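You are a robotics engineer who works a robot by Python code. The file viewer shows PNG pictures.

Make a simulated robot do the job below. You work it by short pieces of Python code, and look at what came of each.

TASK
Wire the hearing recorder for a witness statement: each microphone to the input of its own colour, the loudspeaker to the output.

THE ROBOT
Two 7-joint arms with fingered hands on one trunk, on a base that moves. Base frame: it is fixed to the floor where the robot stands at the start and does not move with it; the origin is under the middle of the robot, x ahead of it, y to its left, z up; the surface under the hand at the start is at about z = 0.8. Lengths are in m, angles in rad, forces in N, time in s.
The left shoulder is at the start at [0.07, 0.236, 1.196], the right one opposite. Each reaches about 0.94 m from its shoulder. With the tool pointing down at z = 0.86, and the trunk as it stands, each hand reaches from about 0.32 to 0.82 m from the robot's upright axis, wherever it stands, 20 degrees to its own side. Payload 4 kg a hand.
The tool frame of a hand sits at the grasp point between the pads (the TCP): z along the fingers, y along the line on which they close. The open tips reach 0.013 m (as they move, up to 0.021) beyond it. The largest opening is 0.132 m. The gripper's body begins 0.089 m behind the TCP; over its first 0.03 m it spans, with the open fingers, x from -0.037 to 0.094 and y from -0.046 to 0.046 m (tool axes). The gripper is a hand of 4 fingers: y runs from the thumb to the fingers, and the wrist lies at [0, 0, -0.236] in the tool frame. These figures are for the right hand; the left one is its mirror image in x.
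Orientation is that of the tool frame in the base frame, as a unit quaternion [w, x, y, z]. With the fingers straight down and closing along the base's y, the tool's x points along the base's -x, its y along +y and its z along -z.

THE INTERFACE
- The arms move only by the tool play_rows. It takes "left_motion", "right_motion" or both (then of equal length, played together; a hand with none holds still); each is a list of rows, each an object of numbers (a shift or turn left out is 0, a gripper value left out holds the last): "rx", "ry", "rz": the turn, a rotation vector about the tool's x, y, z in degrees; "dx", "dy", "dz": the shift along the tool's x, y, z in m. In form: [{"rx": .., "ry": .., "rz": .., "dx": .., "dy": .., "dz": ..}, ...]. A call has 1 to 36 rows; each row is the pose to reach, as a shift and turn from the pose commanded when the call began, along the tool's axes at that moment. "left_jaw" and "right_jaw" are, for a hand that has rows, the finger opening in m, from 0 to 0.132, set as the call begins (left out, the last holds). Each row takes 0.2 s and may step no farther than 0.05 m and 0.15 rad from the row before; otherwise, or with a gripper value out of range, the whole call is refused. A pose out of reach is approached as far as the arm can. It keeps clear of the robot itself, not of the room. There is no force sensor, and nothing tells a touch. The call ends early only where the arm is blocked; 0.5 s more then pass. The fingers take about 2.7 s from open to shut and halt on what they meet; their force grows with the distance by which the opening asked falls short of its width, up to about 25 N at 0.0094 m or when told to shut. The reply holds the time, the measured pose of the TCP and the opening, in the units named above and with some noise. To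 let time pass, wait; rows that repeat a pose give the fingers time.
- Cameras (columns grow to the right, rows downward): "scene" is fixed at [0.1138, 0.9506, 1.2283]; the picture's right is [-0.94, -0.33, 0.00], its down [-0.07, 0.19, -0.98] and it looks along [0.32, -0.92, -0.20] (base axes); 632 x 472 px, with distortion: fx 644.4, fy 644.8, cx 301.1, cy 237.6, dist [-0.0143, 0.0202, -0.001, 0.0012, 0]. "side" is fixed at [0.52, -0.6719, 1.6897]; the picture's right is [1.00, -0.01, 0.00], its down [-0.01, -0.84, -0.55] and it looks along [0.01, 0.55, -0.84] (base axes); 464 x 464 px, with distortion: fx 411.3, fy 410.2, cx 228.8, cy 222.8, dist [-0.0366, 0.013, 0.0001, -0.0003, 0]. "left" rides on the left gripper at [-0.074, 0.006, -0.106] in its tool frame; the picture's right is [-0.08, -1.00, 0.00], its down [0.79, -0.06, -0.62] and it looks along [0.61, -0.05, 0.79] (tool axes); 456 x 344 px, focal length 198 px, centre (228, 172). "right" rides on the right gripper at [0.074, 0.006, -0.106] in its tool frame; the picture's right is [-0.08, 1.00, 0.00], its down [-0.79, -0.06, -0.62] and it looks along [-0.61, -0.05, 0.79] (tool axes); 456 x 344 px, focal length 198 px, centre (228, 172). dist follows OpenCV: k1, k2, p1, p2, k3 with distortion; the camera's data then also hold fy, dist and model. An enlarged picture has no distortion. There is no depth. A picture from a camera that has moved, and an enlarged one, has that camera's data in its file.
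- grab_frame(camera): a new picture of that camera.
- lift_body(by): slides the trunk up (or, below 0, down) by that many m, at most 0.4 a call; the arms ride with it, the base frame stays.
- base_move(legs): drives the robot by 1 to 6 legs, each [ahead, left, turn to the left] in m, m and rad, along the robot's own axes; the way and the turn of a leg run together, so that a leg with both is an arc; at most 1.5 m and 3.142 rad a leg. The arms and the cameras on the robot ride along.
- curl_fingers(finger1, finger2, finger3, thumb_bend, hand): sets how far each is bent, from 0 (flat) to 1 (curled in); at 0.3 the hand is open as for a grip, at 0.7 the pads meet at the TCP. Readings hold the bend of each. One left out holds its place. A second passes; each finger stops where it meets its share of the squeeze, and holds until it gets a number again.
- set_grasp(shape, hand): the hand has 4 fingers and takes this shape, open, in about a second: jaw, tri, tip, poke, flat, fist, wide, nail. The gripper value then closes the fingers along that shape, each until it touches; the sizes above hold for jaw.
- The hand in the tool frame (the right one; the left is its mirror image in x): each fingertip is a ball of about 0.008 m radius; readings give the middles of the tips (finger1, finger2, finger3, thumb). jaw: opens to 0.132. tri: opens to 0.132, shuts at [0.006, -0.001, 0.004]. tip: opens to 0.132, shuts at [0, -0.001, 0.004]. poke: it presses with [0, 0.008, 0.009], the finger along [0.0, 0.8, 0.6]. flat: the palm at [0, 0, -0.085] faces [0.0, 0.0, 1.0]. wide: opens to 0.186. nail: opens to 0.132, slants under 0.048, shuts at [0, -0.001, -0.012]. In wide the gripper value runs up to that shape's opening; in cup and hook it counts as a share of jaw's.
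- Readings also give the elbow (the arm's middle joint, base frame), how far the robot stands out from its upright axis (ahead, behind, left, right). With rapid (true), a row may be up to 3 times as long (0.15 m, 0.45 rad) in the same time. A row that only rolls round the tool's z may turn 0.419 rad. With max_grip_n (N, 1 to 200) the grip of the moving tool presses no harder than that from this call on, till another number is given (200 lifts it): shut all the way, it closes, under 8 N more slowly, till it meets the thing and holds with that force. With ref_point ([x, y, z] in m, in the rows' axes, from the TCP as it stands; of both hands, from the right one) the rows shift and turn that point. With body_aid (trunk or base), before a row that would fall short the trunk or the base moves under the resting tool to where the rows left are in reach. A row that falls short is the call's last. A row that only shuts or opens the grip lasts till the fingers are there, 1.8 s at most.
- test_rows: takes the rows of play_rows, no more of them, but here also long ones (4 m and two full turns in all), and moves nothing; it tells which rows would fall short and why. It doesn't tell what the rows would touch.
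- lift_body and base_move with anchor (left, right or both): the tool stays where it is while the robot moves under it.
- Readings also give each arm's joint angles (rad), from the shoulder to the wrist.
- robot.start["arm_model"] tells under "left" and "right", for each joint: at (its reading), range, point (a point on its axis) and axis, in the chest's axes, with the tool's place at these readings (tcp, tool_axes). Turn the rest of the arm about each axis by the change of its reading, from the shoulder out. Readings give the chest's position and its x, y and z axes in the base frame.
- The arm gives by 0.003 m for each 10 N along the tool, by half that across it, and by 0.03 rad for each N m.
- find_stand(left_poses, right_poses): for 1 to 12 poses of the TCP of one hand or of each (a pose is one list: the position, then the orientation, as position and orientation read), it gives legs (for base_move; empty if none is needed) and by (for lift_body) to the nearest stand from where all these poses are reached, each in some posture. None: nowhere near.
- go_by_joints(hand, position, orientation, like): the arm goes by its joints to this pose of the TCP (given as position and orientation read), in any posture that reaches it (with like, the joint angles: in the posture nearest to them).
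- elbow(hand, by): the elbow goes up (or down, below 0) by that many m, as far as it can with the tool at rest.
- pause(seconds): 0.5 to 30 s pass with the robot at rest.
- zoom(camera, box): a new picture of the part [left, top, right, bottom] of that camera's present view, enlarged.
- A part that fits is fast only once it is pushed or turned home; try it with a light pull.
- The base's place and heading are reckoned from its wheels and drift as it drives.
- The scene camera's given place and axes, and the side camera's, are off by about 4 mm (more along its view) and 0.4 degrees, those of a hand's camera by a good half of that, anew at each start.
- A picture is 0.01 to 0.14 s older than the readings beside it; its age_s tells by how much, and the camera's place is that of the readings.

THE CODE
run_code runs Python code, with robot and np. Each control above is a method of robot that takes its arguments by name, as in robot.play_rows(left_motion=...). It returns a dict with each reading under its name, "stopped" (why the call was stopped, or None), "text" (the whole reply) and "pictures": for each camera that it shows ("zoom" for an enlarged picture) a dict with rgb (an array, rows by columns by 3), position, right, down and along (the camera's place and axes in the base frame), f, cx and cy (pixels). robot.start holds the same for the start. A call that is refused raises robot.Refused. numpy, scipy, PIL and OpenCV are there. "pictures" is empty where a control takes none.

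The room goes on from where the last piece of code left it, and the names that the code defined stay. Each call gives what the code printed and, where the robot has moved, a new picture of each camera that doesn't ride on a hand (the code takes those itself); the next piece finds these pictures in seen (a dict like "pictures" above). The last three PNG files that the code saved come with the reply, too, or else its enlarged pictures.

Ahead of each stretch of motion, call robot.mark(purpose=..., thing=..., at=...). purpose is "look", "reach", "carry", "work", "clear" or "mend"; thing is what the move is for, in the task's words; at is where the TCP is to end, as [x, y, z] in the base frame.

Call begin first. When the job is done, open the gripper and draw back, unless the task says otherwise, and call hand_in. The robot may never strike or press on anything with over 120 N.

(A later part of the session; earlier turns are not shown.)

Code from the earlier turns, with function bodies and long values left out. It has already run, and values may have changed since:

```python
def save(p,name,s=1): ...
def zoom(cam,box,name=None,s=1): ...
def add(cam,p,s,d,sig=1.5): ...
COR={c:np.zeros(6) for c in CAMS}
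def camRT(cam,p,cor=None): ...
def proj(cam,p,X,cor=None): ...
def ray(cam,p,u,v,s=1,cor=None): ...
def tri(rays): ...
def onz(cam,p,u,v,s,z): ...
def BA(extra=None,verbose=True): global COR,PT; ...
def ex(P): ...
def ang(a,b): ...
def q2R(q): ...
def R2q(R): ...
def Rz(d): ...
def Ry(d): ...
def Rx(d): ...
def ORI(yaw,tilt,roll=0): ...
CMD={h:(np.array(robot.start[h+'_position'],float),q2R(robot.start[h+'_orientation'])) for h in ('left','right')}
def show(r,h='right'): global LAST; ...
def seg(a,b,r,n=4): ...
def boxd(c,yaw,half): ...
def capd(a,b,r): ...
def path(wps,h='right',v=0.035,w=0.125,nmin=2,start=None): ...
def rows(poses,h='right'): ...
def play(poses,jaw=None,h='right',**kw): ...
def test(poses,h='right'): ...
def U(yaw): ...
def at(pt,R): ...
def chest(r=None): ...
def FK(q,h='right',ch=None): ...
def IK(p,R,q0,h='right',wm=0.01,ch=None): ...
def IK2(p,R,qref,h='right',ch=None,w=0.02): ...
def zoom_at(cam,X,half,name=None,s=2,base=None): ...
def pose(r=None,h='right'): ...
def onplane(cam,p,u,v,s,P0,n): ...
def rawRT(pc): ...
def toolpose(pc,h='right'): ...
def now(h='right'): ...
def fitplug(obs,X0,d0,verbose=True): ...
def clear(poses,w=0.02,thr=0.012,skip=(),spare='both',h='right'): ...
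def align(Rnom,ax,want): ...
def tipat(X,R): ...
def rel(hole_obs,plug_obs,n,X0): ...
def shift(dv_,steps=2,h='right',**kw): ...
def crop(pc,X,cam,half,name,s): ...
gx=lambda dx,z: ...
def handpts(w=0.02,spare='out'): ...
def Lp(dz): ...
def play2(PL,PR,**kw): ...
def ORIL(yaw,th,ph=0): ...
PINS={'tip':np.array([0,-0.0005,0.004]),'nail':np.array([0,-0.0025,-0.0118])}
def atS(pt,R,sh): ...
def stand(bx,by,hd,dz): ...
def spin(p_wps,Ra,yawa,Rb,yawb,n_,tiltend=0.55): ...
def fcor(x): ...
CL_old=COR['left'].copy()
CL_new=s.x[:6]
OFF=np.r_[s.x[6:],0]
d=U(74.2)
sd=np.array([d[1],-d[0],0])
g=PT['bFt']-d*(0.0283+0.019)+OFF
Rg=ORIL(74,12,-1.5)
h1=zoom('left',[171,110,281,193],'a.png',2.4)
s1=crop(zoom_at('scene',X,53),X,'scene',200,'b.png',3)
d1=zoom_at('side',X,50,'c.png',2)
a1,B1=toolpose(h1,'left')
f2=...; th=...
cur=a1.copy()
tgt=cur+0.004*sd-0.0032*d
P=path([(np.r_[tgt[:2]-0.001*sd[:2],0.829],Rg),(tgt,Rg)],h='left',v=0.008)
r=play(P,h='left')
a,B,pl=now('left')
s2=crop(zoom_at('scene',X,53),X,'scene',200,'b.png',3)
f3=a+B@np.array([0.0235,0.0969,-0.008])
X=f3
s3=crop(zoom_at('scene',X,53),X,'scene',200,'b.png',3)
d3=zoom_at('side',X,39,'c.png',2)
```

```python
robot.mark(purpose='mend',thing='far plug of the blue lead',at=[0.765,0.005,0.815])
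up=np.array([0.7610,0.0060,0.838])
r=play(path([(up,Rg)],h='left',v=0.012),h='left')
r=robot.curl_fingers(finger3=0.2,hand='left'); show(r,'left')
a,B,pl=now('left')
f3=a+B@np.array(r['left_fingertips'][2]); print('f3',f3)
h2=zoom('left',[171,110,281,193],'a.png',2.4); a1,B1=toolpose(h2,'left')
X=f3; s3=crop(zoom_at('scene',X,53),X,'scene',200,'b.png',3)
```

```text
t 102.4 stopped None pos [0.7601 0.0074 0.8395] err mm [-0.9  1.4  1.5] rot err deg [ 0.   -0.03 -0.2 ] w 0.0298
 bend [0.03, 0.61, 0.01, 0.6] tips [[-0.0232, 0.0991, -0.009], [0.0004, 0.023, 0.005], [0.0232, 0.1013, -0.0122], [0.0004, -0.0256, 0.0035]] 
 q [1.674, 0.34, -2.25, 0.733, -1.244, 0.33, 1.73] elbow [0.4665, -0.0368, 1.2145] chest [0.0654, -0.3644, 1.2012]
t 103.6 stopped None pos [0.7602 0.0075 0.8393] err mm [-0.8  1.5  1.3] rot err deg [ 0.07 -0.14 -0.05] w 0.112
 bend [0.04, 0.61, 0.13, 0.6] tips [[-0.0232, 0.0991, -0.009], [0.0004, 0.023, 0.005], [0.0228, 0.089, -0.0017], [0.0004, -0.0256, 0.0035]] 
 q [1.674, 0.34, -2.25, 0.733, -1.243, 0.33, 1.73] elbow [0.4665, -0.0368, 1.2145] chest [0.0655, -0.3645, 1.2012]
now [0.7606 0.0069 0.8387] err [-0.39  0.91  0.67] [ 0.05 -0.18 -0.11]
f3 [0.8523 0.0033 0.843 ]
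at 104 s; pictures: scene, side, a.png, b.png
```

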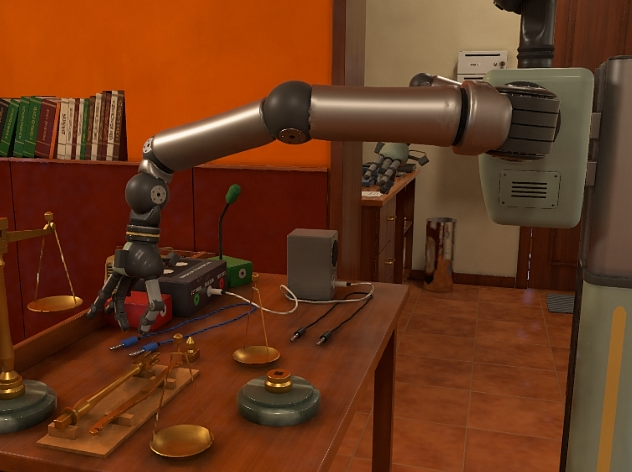

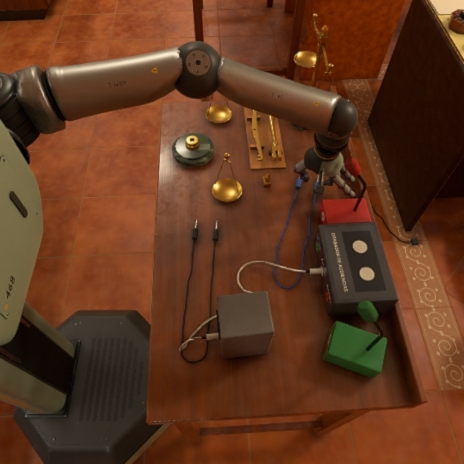

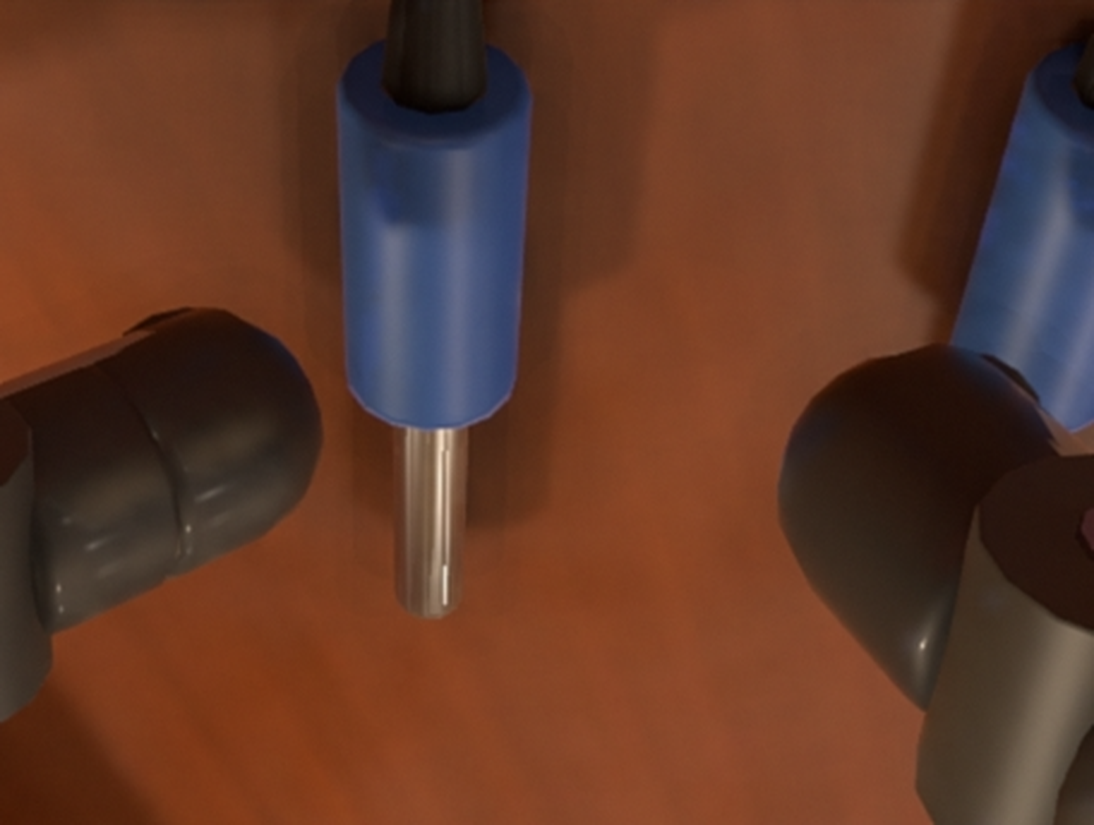

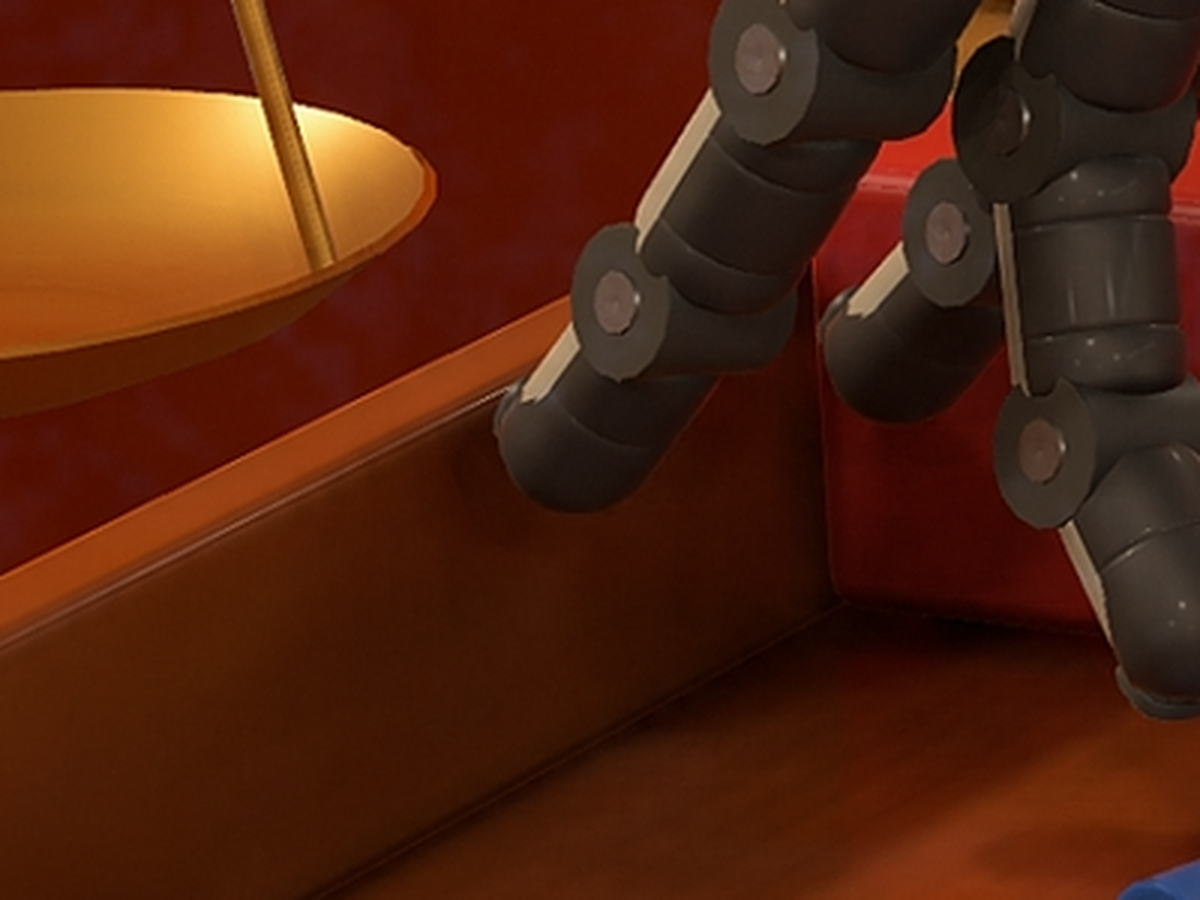

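```python
gf=robot.grab_frame(camera='left'); print(gf['text'][:600])
s4=crop(zoom_at('scene',X,53),X,'scene',200,'b.png',3)
d3=zoom_at('side',X,39,'c.png',2); print((proj('side',d3,f3)*2).round(0))
for nm,(u,v) in dict(rear=(434,92),front=(431,373),tip=(429,597)).items():
    Y=onz('left',h2,u,v,2.4,0.8069); e=Y-(a1+B1@PINS['tip']); print('  ',nm,Y.round(4),'along',round(e@d*1e3,1),'side(+x)',round(e@sd*1e3,1))
print(a1,a1+B1@PINS['tip'])
```

```text
taken
[455. 473.]
   rear [ 0.767  -0.004   0.8069] along -9.6 side(+x) 9.7
   front [0.7742 0.0224 0.8069] along 17.7 side(+x) 9.4
   tip [0.7816 0.0497 0.8069] along 46.1 side(+x) 9.1
[0.7606 0.0069 0.8387] [0.7603 0.0079 0.8348]
at 104 s; pictures: b.png, c.png
```

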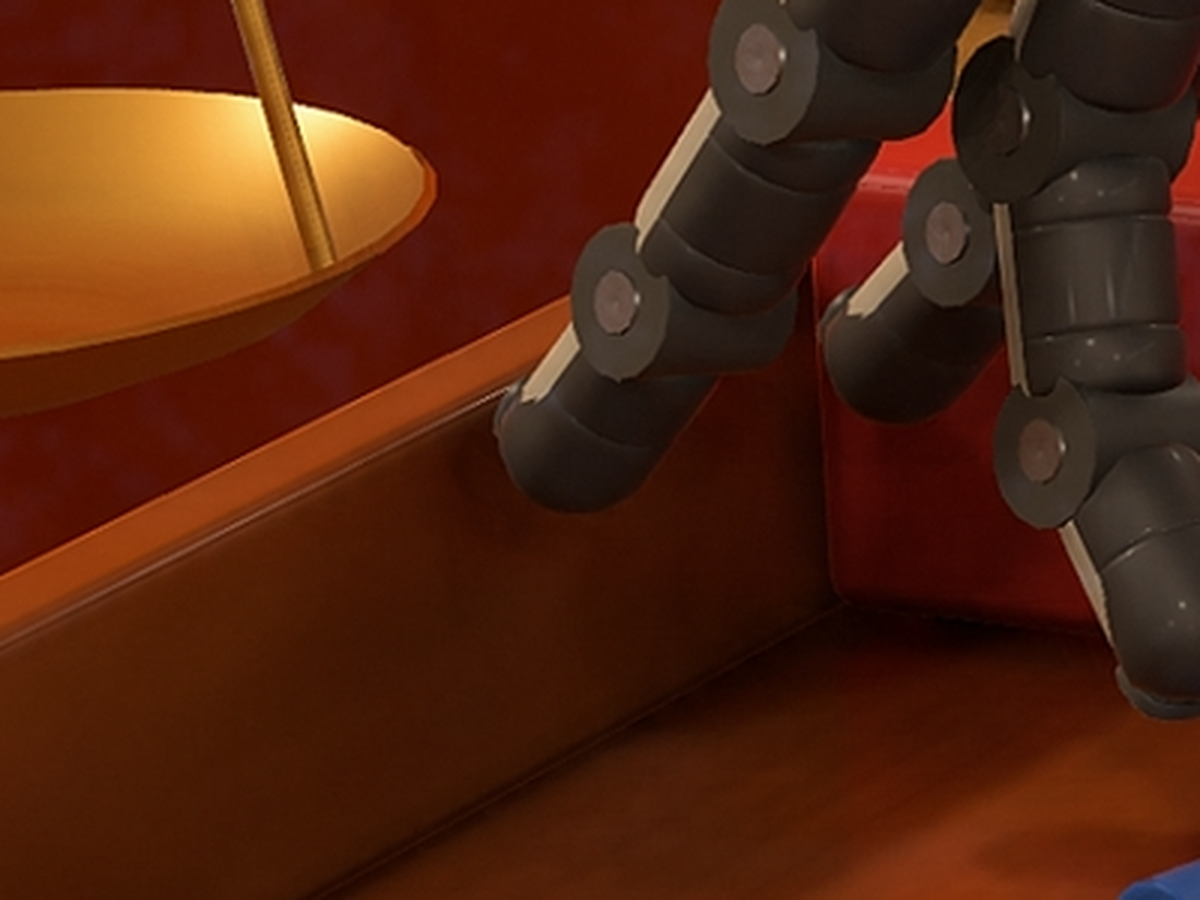

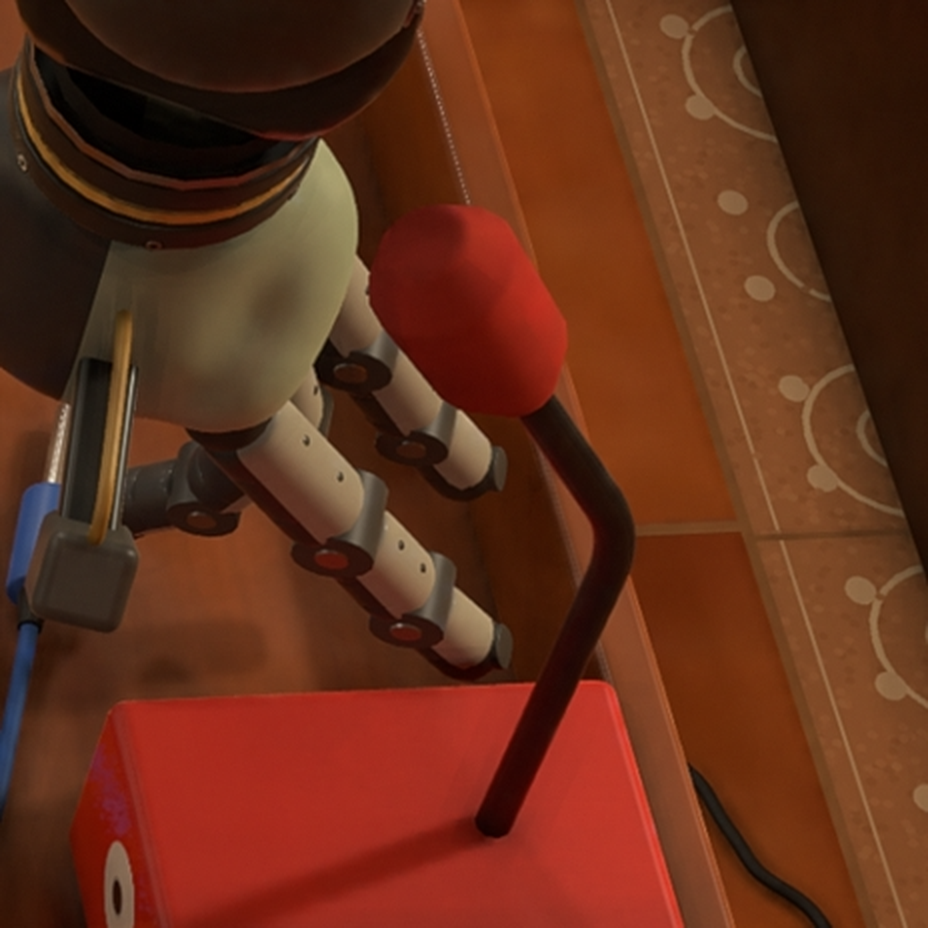

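```python
robot.mark(purpose='reach',thing='far plug of the blue lead',at=[0.765,0.004,0.814])
tgt=np.array([0.7655,0.0036,0.8150])
P=path([(np.r_[tgt[:2],0.826],Rg),(tgt,Rg)],h='left',v=0.008); print(len(P))
r=play(P,h='left')
a,B,pl=now('left')
h2=zoom('left',[171,110,281,193],'a.png',2.4); a1,B1=toolpose(h2,'left')
X=g.copy(); s2=crop(zoom_at('scene',X,53),X,'scene',200,'b.png',3); d2=zoom_at('side',X+[0.04,0,0],50,'c.png',2)
```

```text
5
t 105.1 stopped None pos [0.7647 0.0049 0.8155] err mm [-0.8  1.3  0.5] rot err deg [ 0.07 -0.14 -0.05] w 0.112
 bend [0.04, 0.61, 0.12, 0.6] tips [[-0.0232, 0.0991, -0.009], [0.0004, 0.023, 0.005], [0.0222, 0.0913, -0.0027], [0.0004, -0.0256, 0.0035]] 
 q [1.616, 0.298, -2.265, 0.644, -1.213, 0.351, 1.714] elbow [0.4705, -0.0512, 1.1937] chest [0.0654, -0.3644, 1.2012]
now [0.7653 0.0052 0.8157] err [-0.22  1.63  0.72] [ 0.08 -0.23 -0.17]
at 105 s; pictures: scene, side, a.png, b.png, c.png
```

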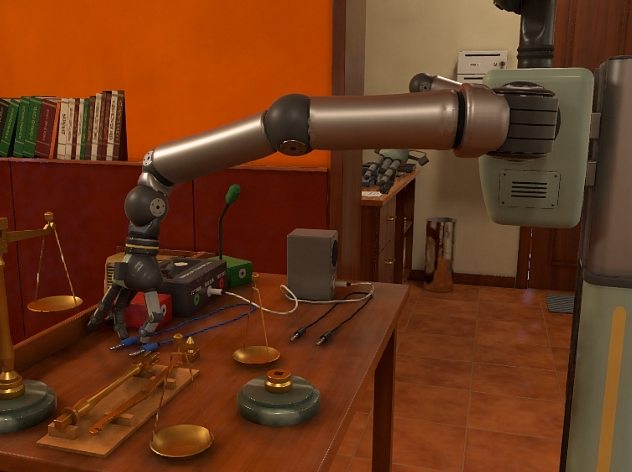

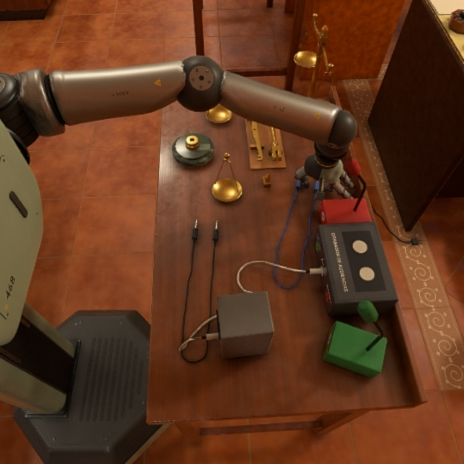

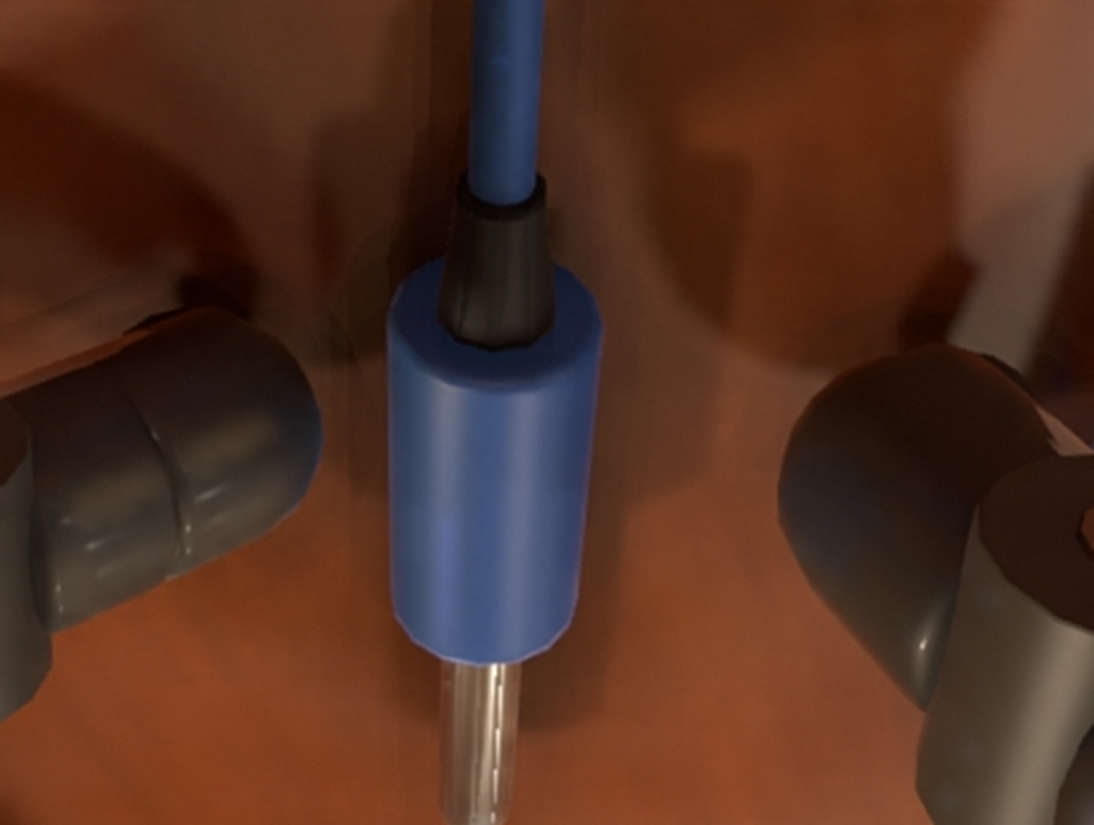

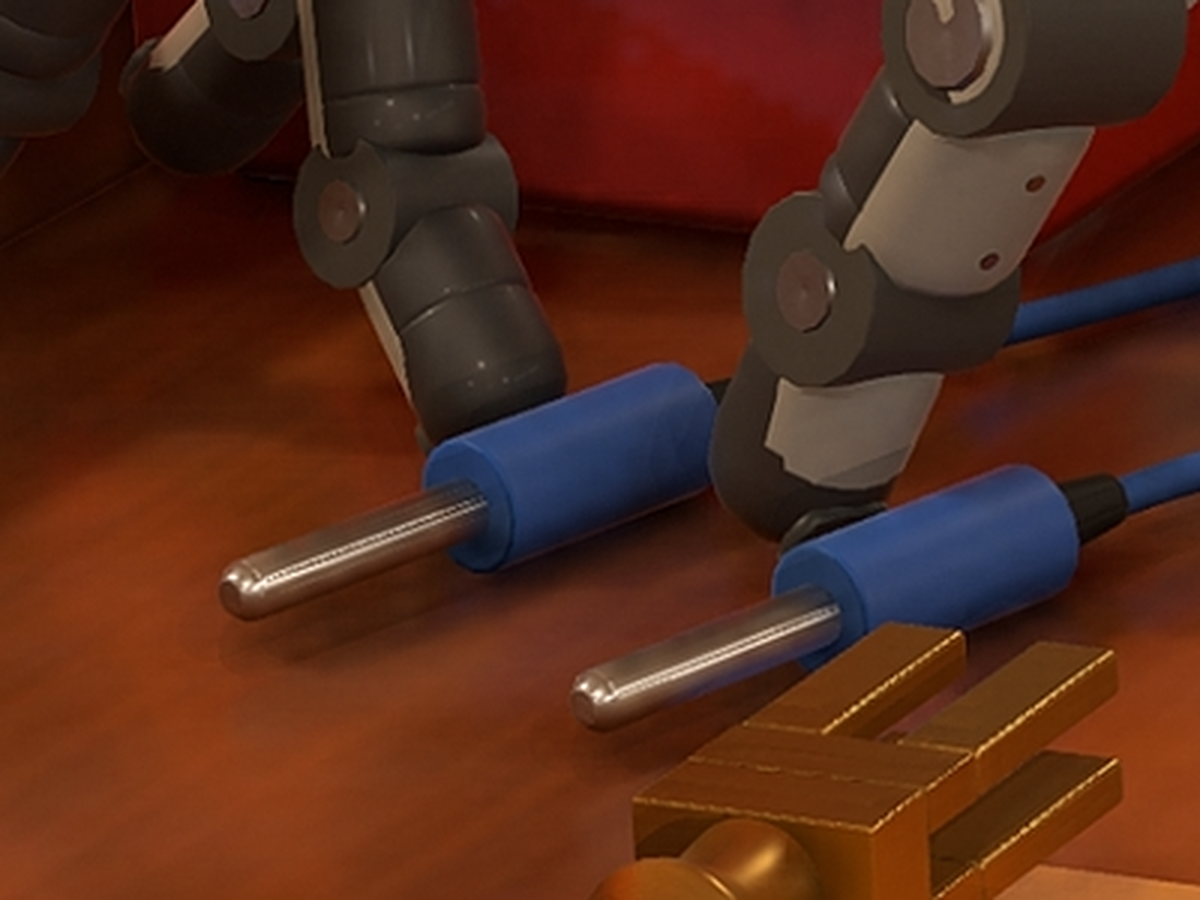

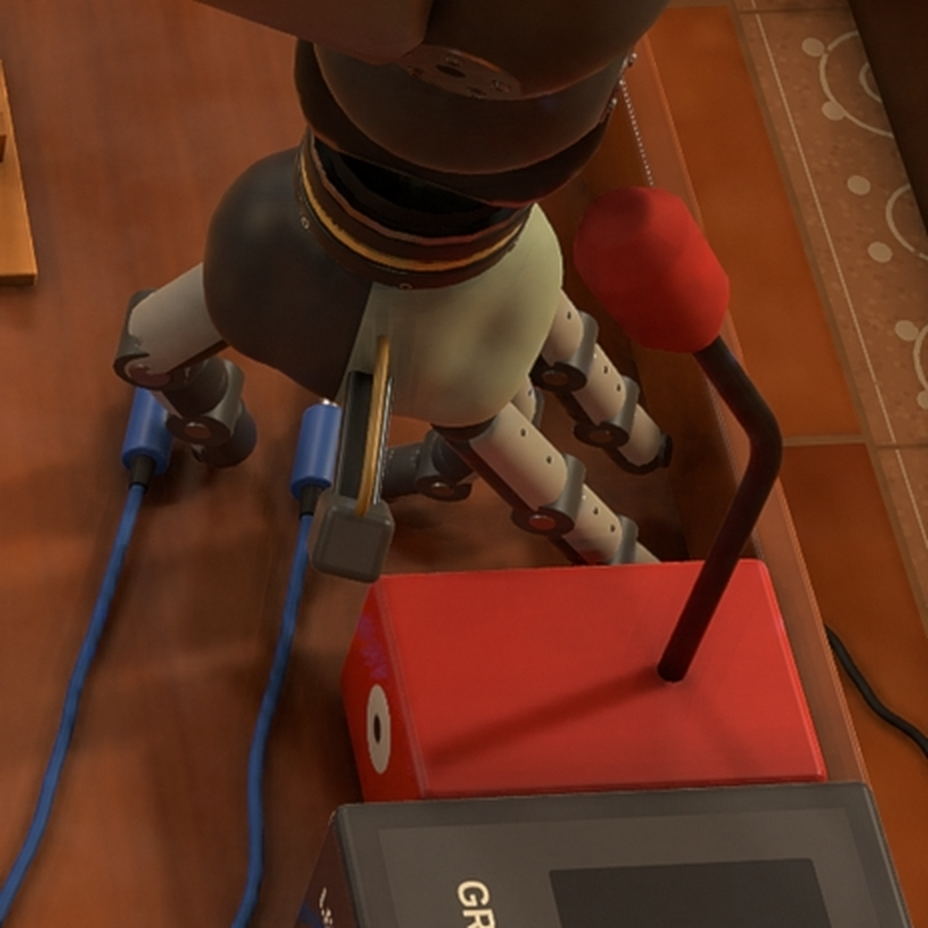

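```python
t2=tgt+np.array([-0.0012,0.0008,-0.0035])
P=[(tgt+(t2-tgt)*0.6,Rg),(t2,Rg)]+[(t2,Rg)]*3
r=play(P,jaw=0.0,h='left',max_grip_n=18)
a,B,pl=now('left')
h2=zoom('left',[171,110,281,193],'a.png',2.4); a1,B1=toolpose(h2,'left')
X=g.copy(); s2=crop(zoom_at('scene',X,53),X,'scene',200,'b.png',3); d2=zoom_at('side',X+[0.04,0,0],50,'c.png',2)
```

```text
t 106.5 stopped None pos [0.7635 0.0054 0.8144] err mm [-0.8  1.   2.9] rot err deg [ 0.14 -0.23 -0.06] w 0.0088
 bend [0.03, 0.67, 0.06, 0.68] tips [[-0.0232, 0.0991, -0.009], [0.0008, 0.0134, 0.0058], [0.0232, 0.0974, -0.0066], [-0.0001, -0.0145, 0.0038]] 
 q [1.614, 0.305, -2.26, 0.653, -1.211, 0.344, 1.716] elbow [0.4693, -0.0466, 1.194] chest [0.0649, -0.365, 1.2004]
now [0.7636 0.004  0.815 ] err [-0.66 -0.38  3.54] [ 0.02 -0.28 -0.22]
at 106 s; pictures: scene, side, a.png, b.png, c.png
```

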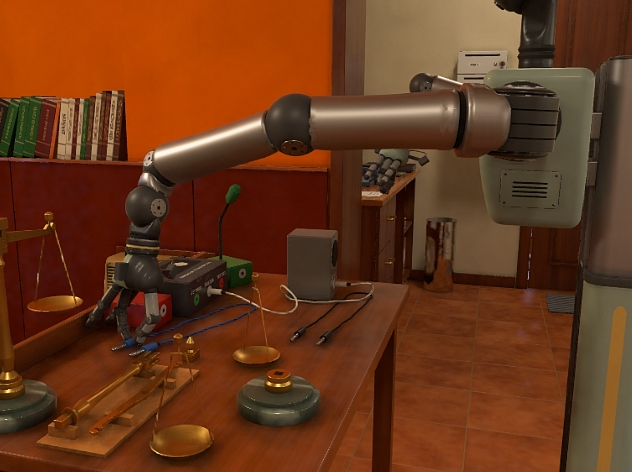

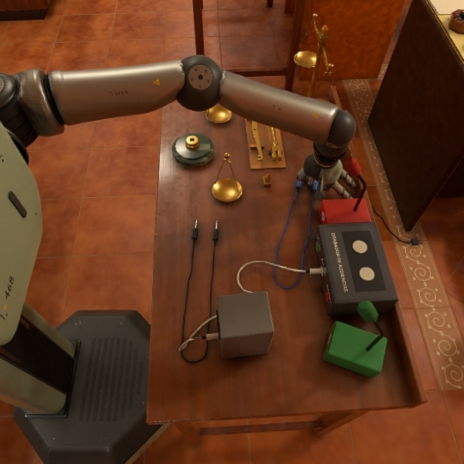

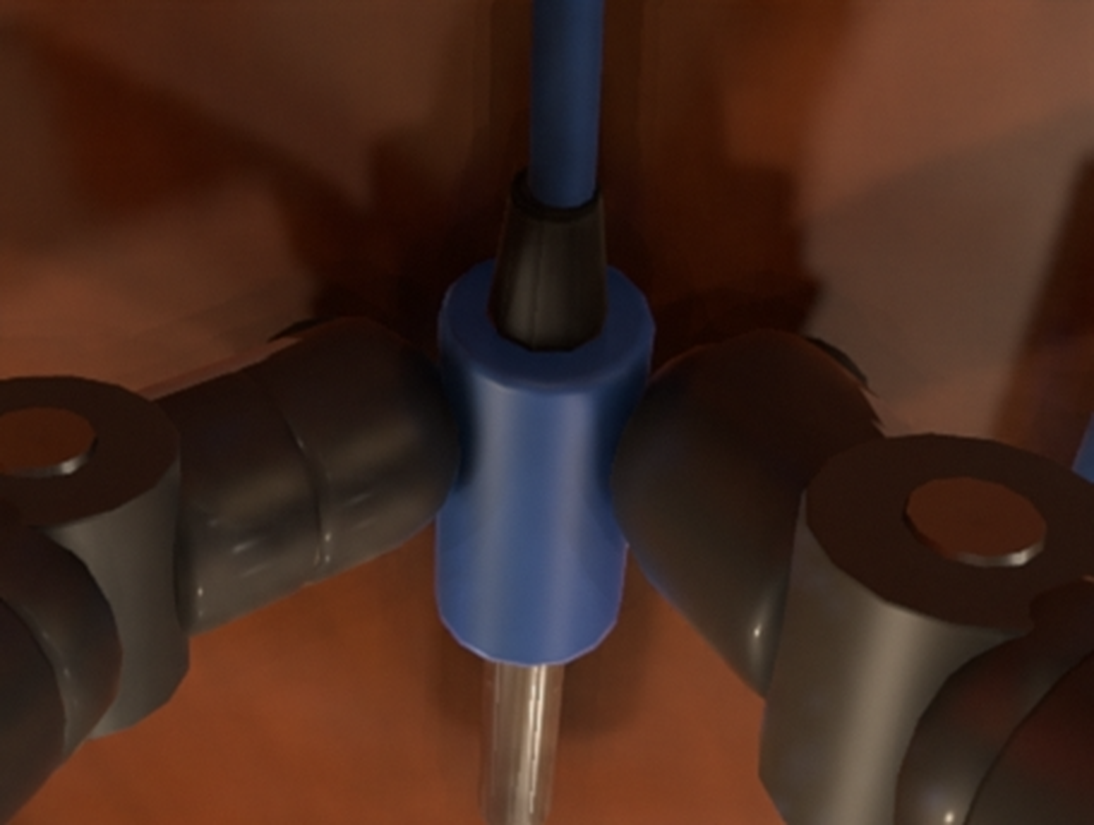

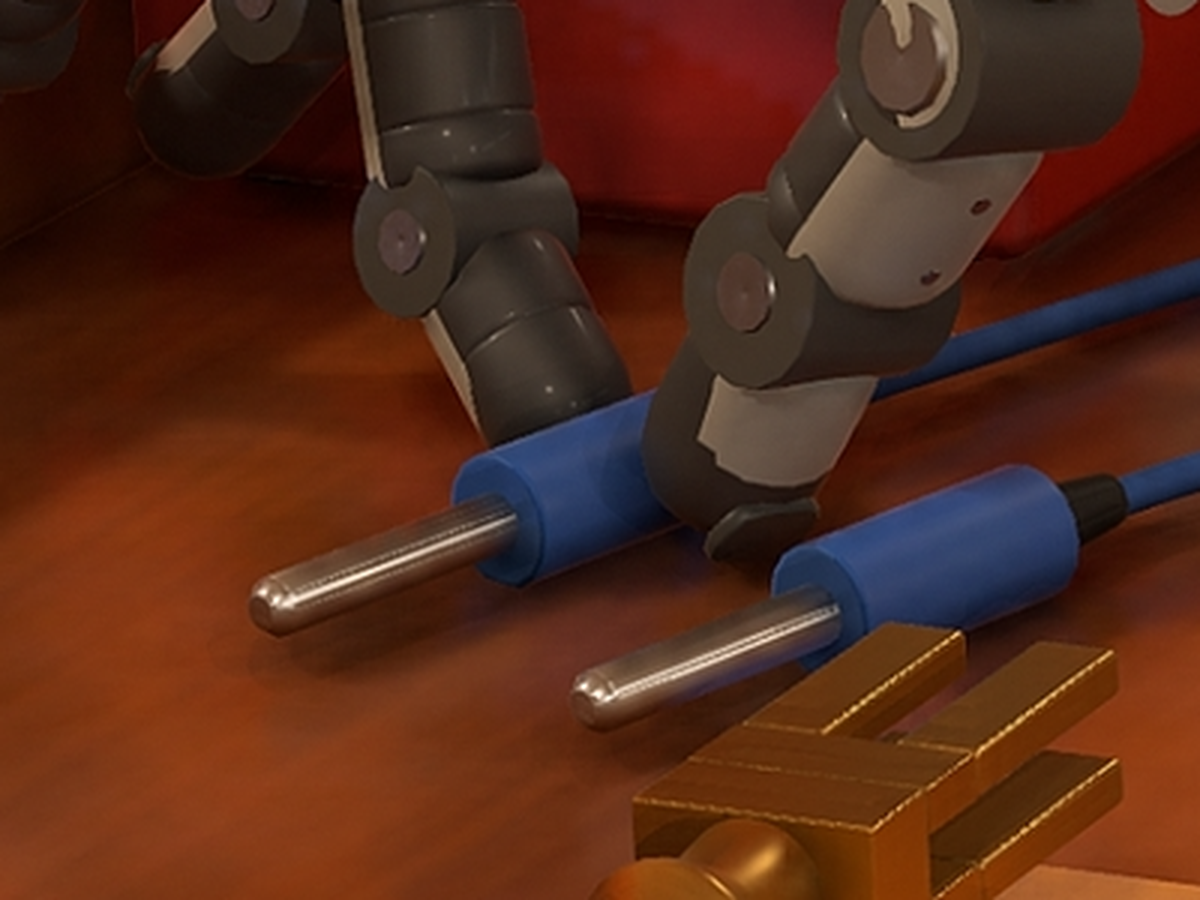

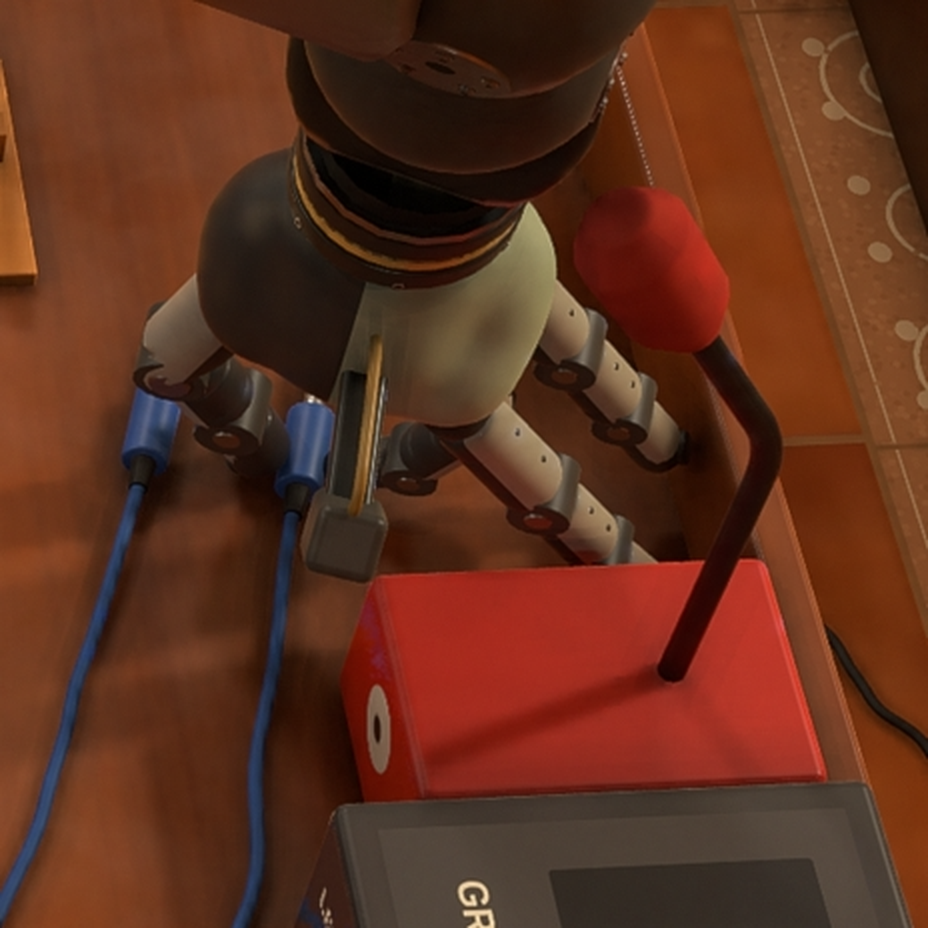

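```python
X,dv=fitplug([('left',h2,2.4,0.0574,547,327,3),('left',h2,2.4,0.0283,529,600,3),('left',h2,2.4,0.0678,557,185,4),('scene',s2,3,0.0,267,608,30),('scene',s2,3,0.0283,499,521,30)],PT['bFt']+OFF,d)
Yr=onz('left',h2,547,327,2.4,0.8072); Yf=onz('left',h2,529,600,2.4,0.8072); dd=(Yf-Yr)/np.linalg.norm(Yf-Yr); print(Yr,Yf,np.linalg.norm(Yf-Yr),dd)
TIP=B1.T@(Yf+dd*0.0283-a1); AX=B1.T@dd; print('TIP',TIP,'AX',AX)
n=U(2.65); OFFL=np.array([0.003,-0.003,0.0])
Hh=PT['rR']+OFFL
for roll in (20,23,26,30):
    Ri=align(ORIL(2.65,12,roll),AX,n)
    for sp in ('out','both'):
        print(roll,sp,'pre',clear([tipat(Hh-n*0.012,Ri)],w=0.012,thr=0.015,spare=sp,h='left'),'\n    in',clear([tipat(Hh+n*0.0283,Ri)],w=0.012,thr=0.015,spare=sp,h='left'))
```

```text
tip [0.7771 0.0501 0.8051] yaw,pitch [74.89 -2.41] res [ 0.2 -2.1 -0.1  0.5 -0.2  2.1  0.3 -0.1  0.1 -0.4]
[ 0.7624 -0.0044  0.8072] [0.7695 0.0216 0.8072] 0.02700119391172324 [0.2617 0.9652 0.    ]
TIP [0.0441 0.0003 0.0175] AX [ 0.9776 -0.0183  0.2099]
20 out pre {} 
    in {('f2', 'rec'): (0.0058, 0), ('th', 'rec'): (0.0043, 0), ('th', 'wplug'): (0.0124, 0)}
20 both pre {} 
    in {('f2', 'rec'): (0.0058, 0), ('th', 'rec'): (0.0043, 0), ('th', 'wplug'): (0.0124, 0), ('f3', 'rec'): (0.0147, 0), ('f3', 'gm'): (0.007, 0)}
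23 out pre {} 
    in {('f2', 'rec'): (0.0058, 0), ('th', 'rec'): (0.0043, 0), ('th', 'wplug'): (0.0099, 0)}
23 both pre {} 
    in {('f2', 'rec'): (0.0058, 0), ('th', 'rec'): (0.0043, 0), ('th', 'wplug'): (0.0099, 0), ('f3', 'rec'): (0.015, 0), ('f3', 'gm'): (0.0107, 0)}
26 out pre {} 
    in {('f2', 'rec'): (0.0058, 0), ('th', 'rec'): (0.0043, 0), ('th', 'wplug'): (0.0065, 0)}
26 both pre {} 
    in {('f2', 'rec'): (0.0058, 0), ('th', 'rec'): (0.0043, 0), ('th', 'wplug'): (0.0065, 0), ('f3', 'gm'): (0.0143, 0)}
30 out pre {('th', 'wplug'): (0.0131, 0)} 
    in {('f2', 'rec'): (0.0058, 0), ('th', 'rec'): (0.0043, 0), ('th', 'wplug'): (0.0018, 0)}
30 both pre {('th', 'wplug'): (0.0131, 0)} 
    in {('f2', 'rec'): (0.0058, 0), ('th', 'rec'): (0.0043, 0), ('th', 'wplug'): (0.0018, 0), ('f3', 'rec'): (0.0147, 0)}
at 106 s; pictures: none, as the robot has not moved
```

```python
Ri=align(ORIL(2.65,12,22),AX,n)
pre=tipat(Hh-n*0.012,Ri)
p0=CMD['left'][0]
P1=path([(p0+[-0.002,0,0.012],Rg),(p0+[-0.008,0.002,0.035],Rg)],h='left',v=0.012)
W=[(np.array([0.725,-0.005,0.895]),ORIL(64,12,1)),(np.array([0.675,-0.10,0.925]),ORIL(35,12,8)),(np.array([0.678,-0.25,0.915]),ORIL(9,12,18)),(pre[0]+[0,0.002,0.04],Ri),pre]
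P2=path(W,h='left',v=0.032,w=0.11,start=P1[-1])
print(len(P1),len(P2)); print(clear(P2,w=0.012,thr=0.025,h='left',skip=('table',))); test(P1+P2,'left')
```

```text
5 16
{('th', 'wplug'): (0.0178, 15), ('f1', 'rm'): (0.0096, 0)}
every row is in reach
left fingertips at the last pose, as now bent (base frame): [[0.666, -0.41, 0.88], [0.69, -0.332, 0.84], [0.711, -0.404, 0.887], [0.689, -0.307, 0.831]]
at 106 s; pictures: scene, side
```

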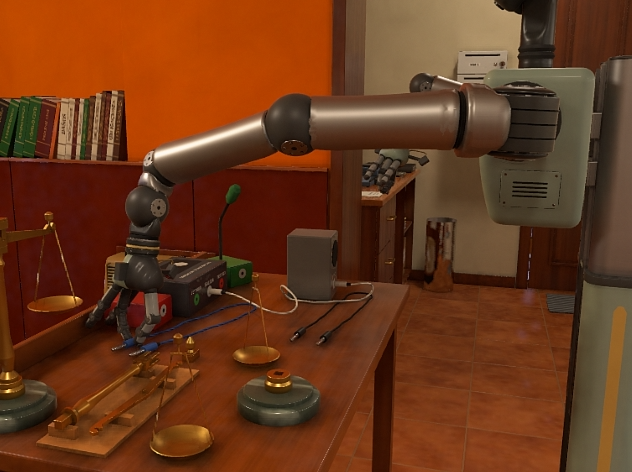

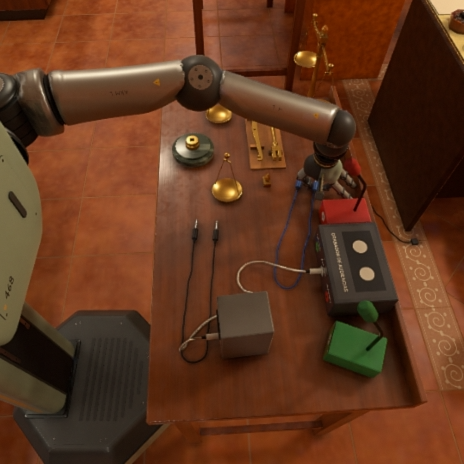

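```python
robot.mark(purpose='carry',thing="blue lead's plug to the recorder's red input",at=[float(x) for x in pre[0]])
r=play(P1,h='left')
h3=zoom('left',[171,118,281,201],'a.png',2.4); a1,B1=toolpose(h3,'left')
X=a1+B1@(TIP-AX*0.035); s3=crop(zoom_at('scene',X,53),X,'scene',160,'b.png',3.75)
```

```text
t 108.1 stopped None pos [0.7552 0.0066 0.8484] err mm [-1.1  0.2  1.9] rot err deg [ 0.07 -0.14 -0.05] w 0.0094
 bend [0.23, 0.7, 0.18, 0.68] tips [[-0.0233, 0.0815, 0.0032], [0.0, 0.0098, 0.0043], [0.0239, 0.0831, 0.0017], [0.0001, -0.0112, 0.0013]] 
 q [1.696, 0.377, -2.211, 0.794, -1.269, 0.288, 1.737] elbow [0.4627, -0.0229, 1.2249] chest [0.0648, -0.3646, 1.1989]
at 108 s; pictures: scene, side, a.png, b.png
```

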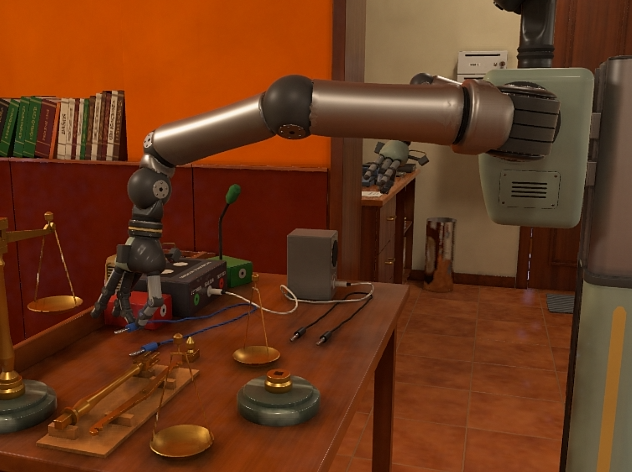

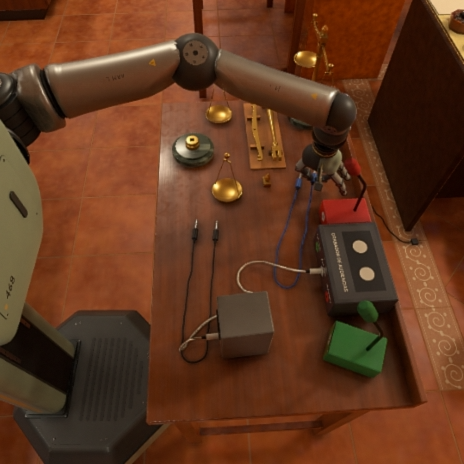

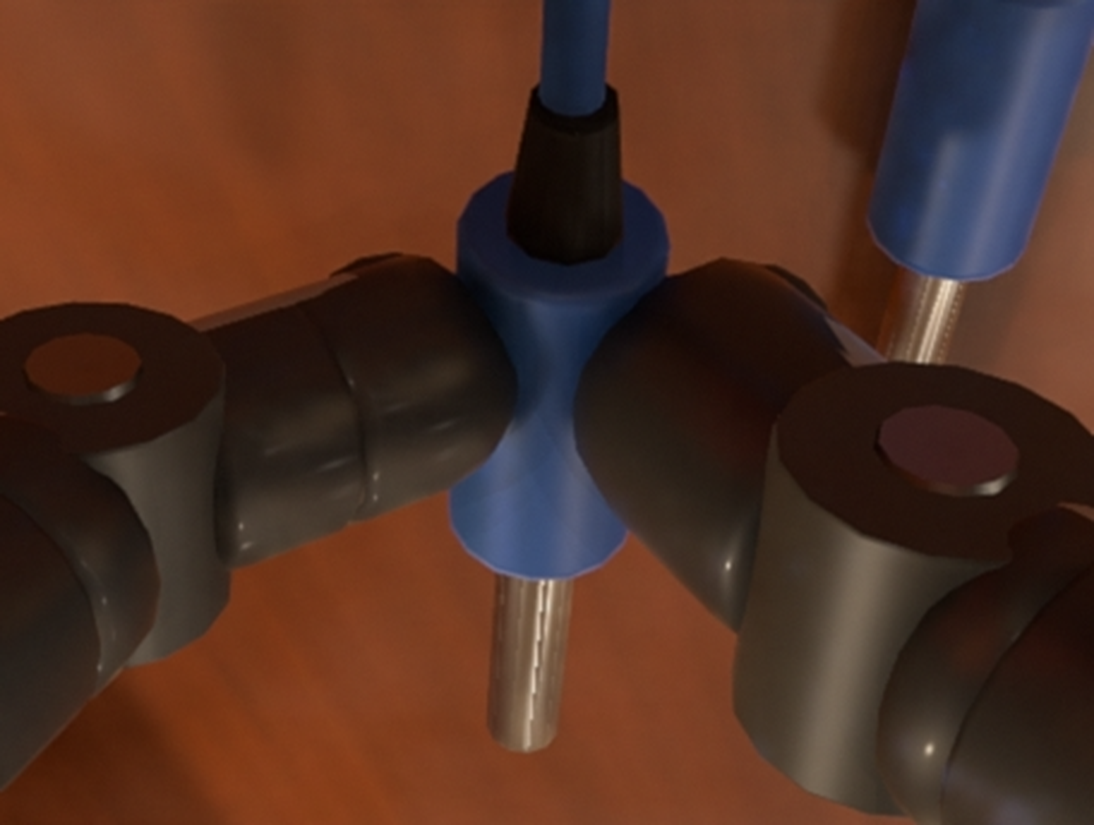

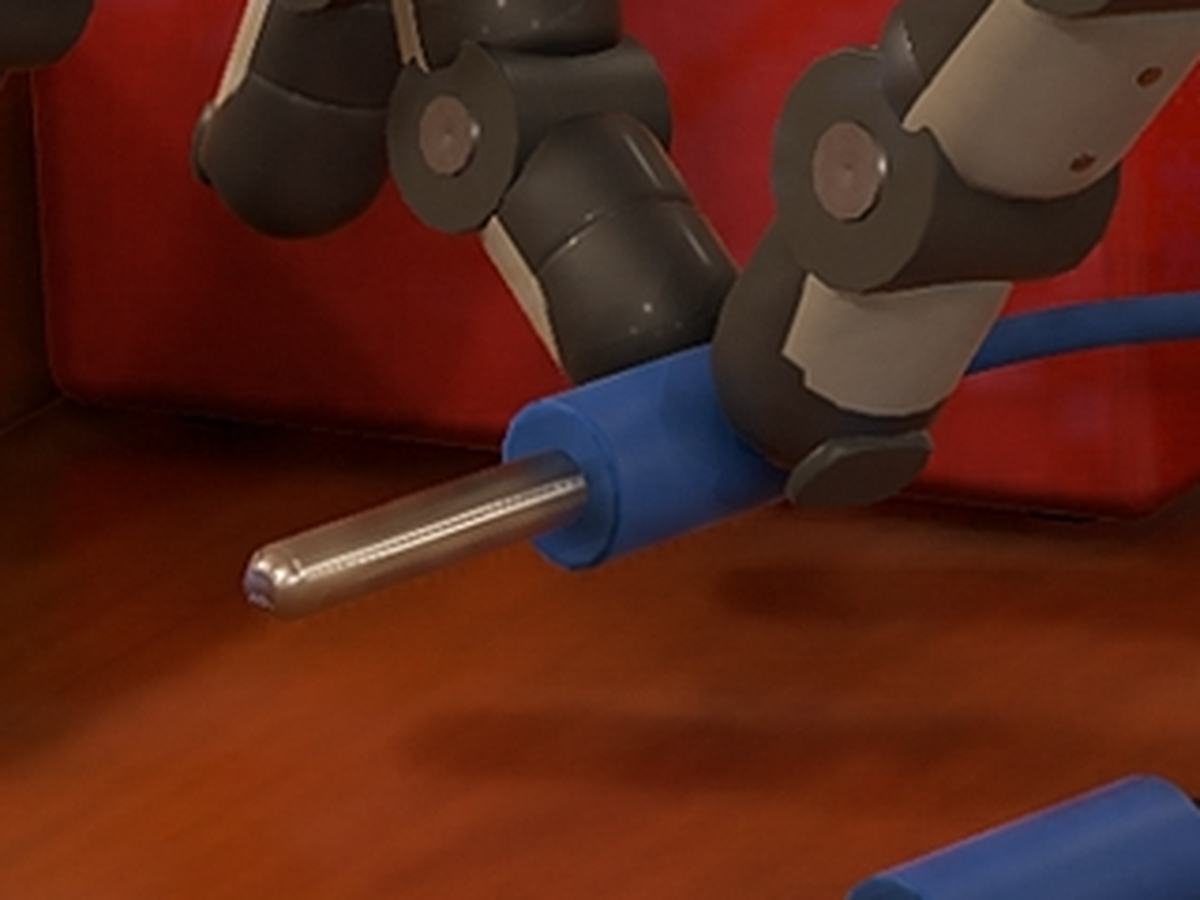

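```python
# scene picture relative to the fingers: take out the offset with the finger's ball
f2=a1+B1@np.array(r['left_fingertips'][1]); th=a1+B1@np.array(r['left_fingertips'][3])
print('pred f2,th scene',(proj('scene',s3,f2-OFFL)*3.75).round(0),(proj('scene',s3,th-OFFL)*3.75).round(0),'hand',(proj('left',h3,f2)*2.4).round(0),(proj('left',h3,th)*2.4).round(0))
def shifted(pc,off):
    q=dict(pc); q['position']=list(np.array(pc['position'])+off); return q
s3o=shifted(s3,OFFL)
X,dv=fitplug([('left',h3,2.4,0.0574,563,237,3),('left',h3,2.4,0.0283,539,513,4),('left',h3,2.4,0.0,523,730,5),('scene',s3o,3.75,0.0,260,586,5),('scene',s3o,3.75,0.0283,560,485,5)],a1+B1@TIP,d)
T_=B1.T@(X-a1); A_=B1.T@dv; print('TIP',T_,'AX',A_,'axis at pinch',T_-A_*(T_[0]/A_[0]))
h3b=zoom('left',[171,118,281,201],'a.png',2.4)
X_=a1+B1@(TIP-AX*0.045); d3=zoom_at('side',X_,39,'c.png',2)
print(r['text'])
```

```text
pred f2,th scene [643. 369.] [820. 377.] hand [408. 382.] [727. 429.]
tip [0.7693 0.0528 0.8382] yaw,pitch [74.22 -1.77] res [ 0.3 -1.1 -0.4  2.6 -1.  -0.1  1.8  1.5 -0.9 -0.5]
TIP [0.0435 0.0001 0.0175] AX [ 0.9709 -0.006   0.2393] axis at pinch [0.     0.0004 0.0067]
time: 108.1
left_position: [0.7552, 0.0066, 0.8484]
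left_orientation: [-0.073, 0.795, 0.597, 0.077]
left_width: 0.0094
left_shape: tip
left_bend: [0.23, 0.7, 0.18, 0.68]
left_fingertips: [[-0.0233, 0.0815, 0.0032], [0.0, 0.0098, 0.0043], [0.0239, 0.0831, 0.0017], [0.0001, -0.0112, 0.0013]]
left_joint angles: [1.696, 0.377, -2.211, 0.794, -1.269, 0.288, 1.737]
left_elbow: [0.4627, -0.0229, 1.2249]
right_position: [0.4904, -0.7941, 0.9908]
right_orientation: [0.128, 0.022, 0.976, 0.173]
right_width: 0.0248
right_shape: nail
right_bend: [0.02, 0.68, 0.01, 0.52]
right_fingertips: [[0.0233, 0.1023, -0.0125], [0.0008, 0.0205, -0.0102], [-0.0225, 0.1033, -0.0118], [0.0002, -0.0209, -0.0126]]
right_joint angles: [1.702, 1.653, -1.426, 2.028, -1.433, 0.323, 0.49]
right_elbow: [0.1321, -0.9473, 1.2065]
left joints allow a turn about the tool's z of: [4.887, -1.396]
trunk travel left (down, up): [-0.679, 0.261]
robot x, y, heading: [0.0576, -0.365, 0.004]
stands out: [0.794, 0.288, 0.418, 0.651]
chest position: [0.0648, -0.3646, 1.1989]
chest axes: [[1.0, -0.0007, -0.0034], [0.0007, 1.0, 0.001], [0.0034, -0.001, 1.0]]
at 108 s; pictures: a.png, c.png
```

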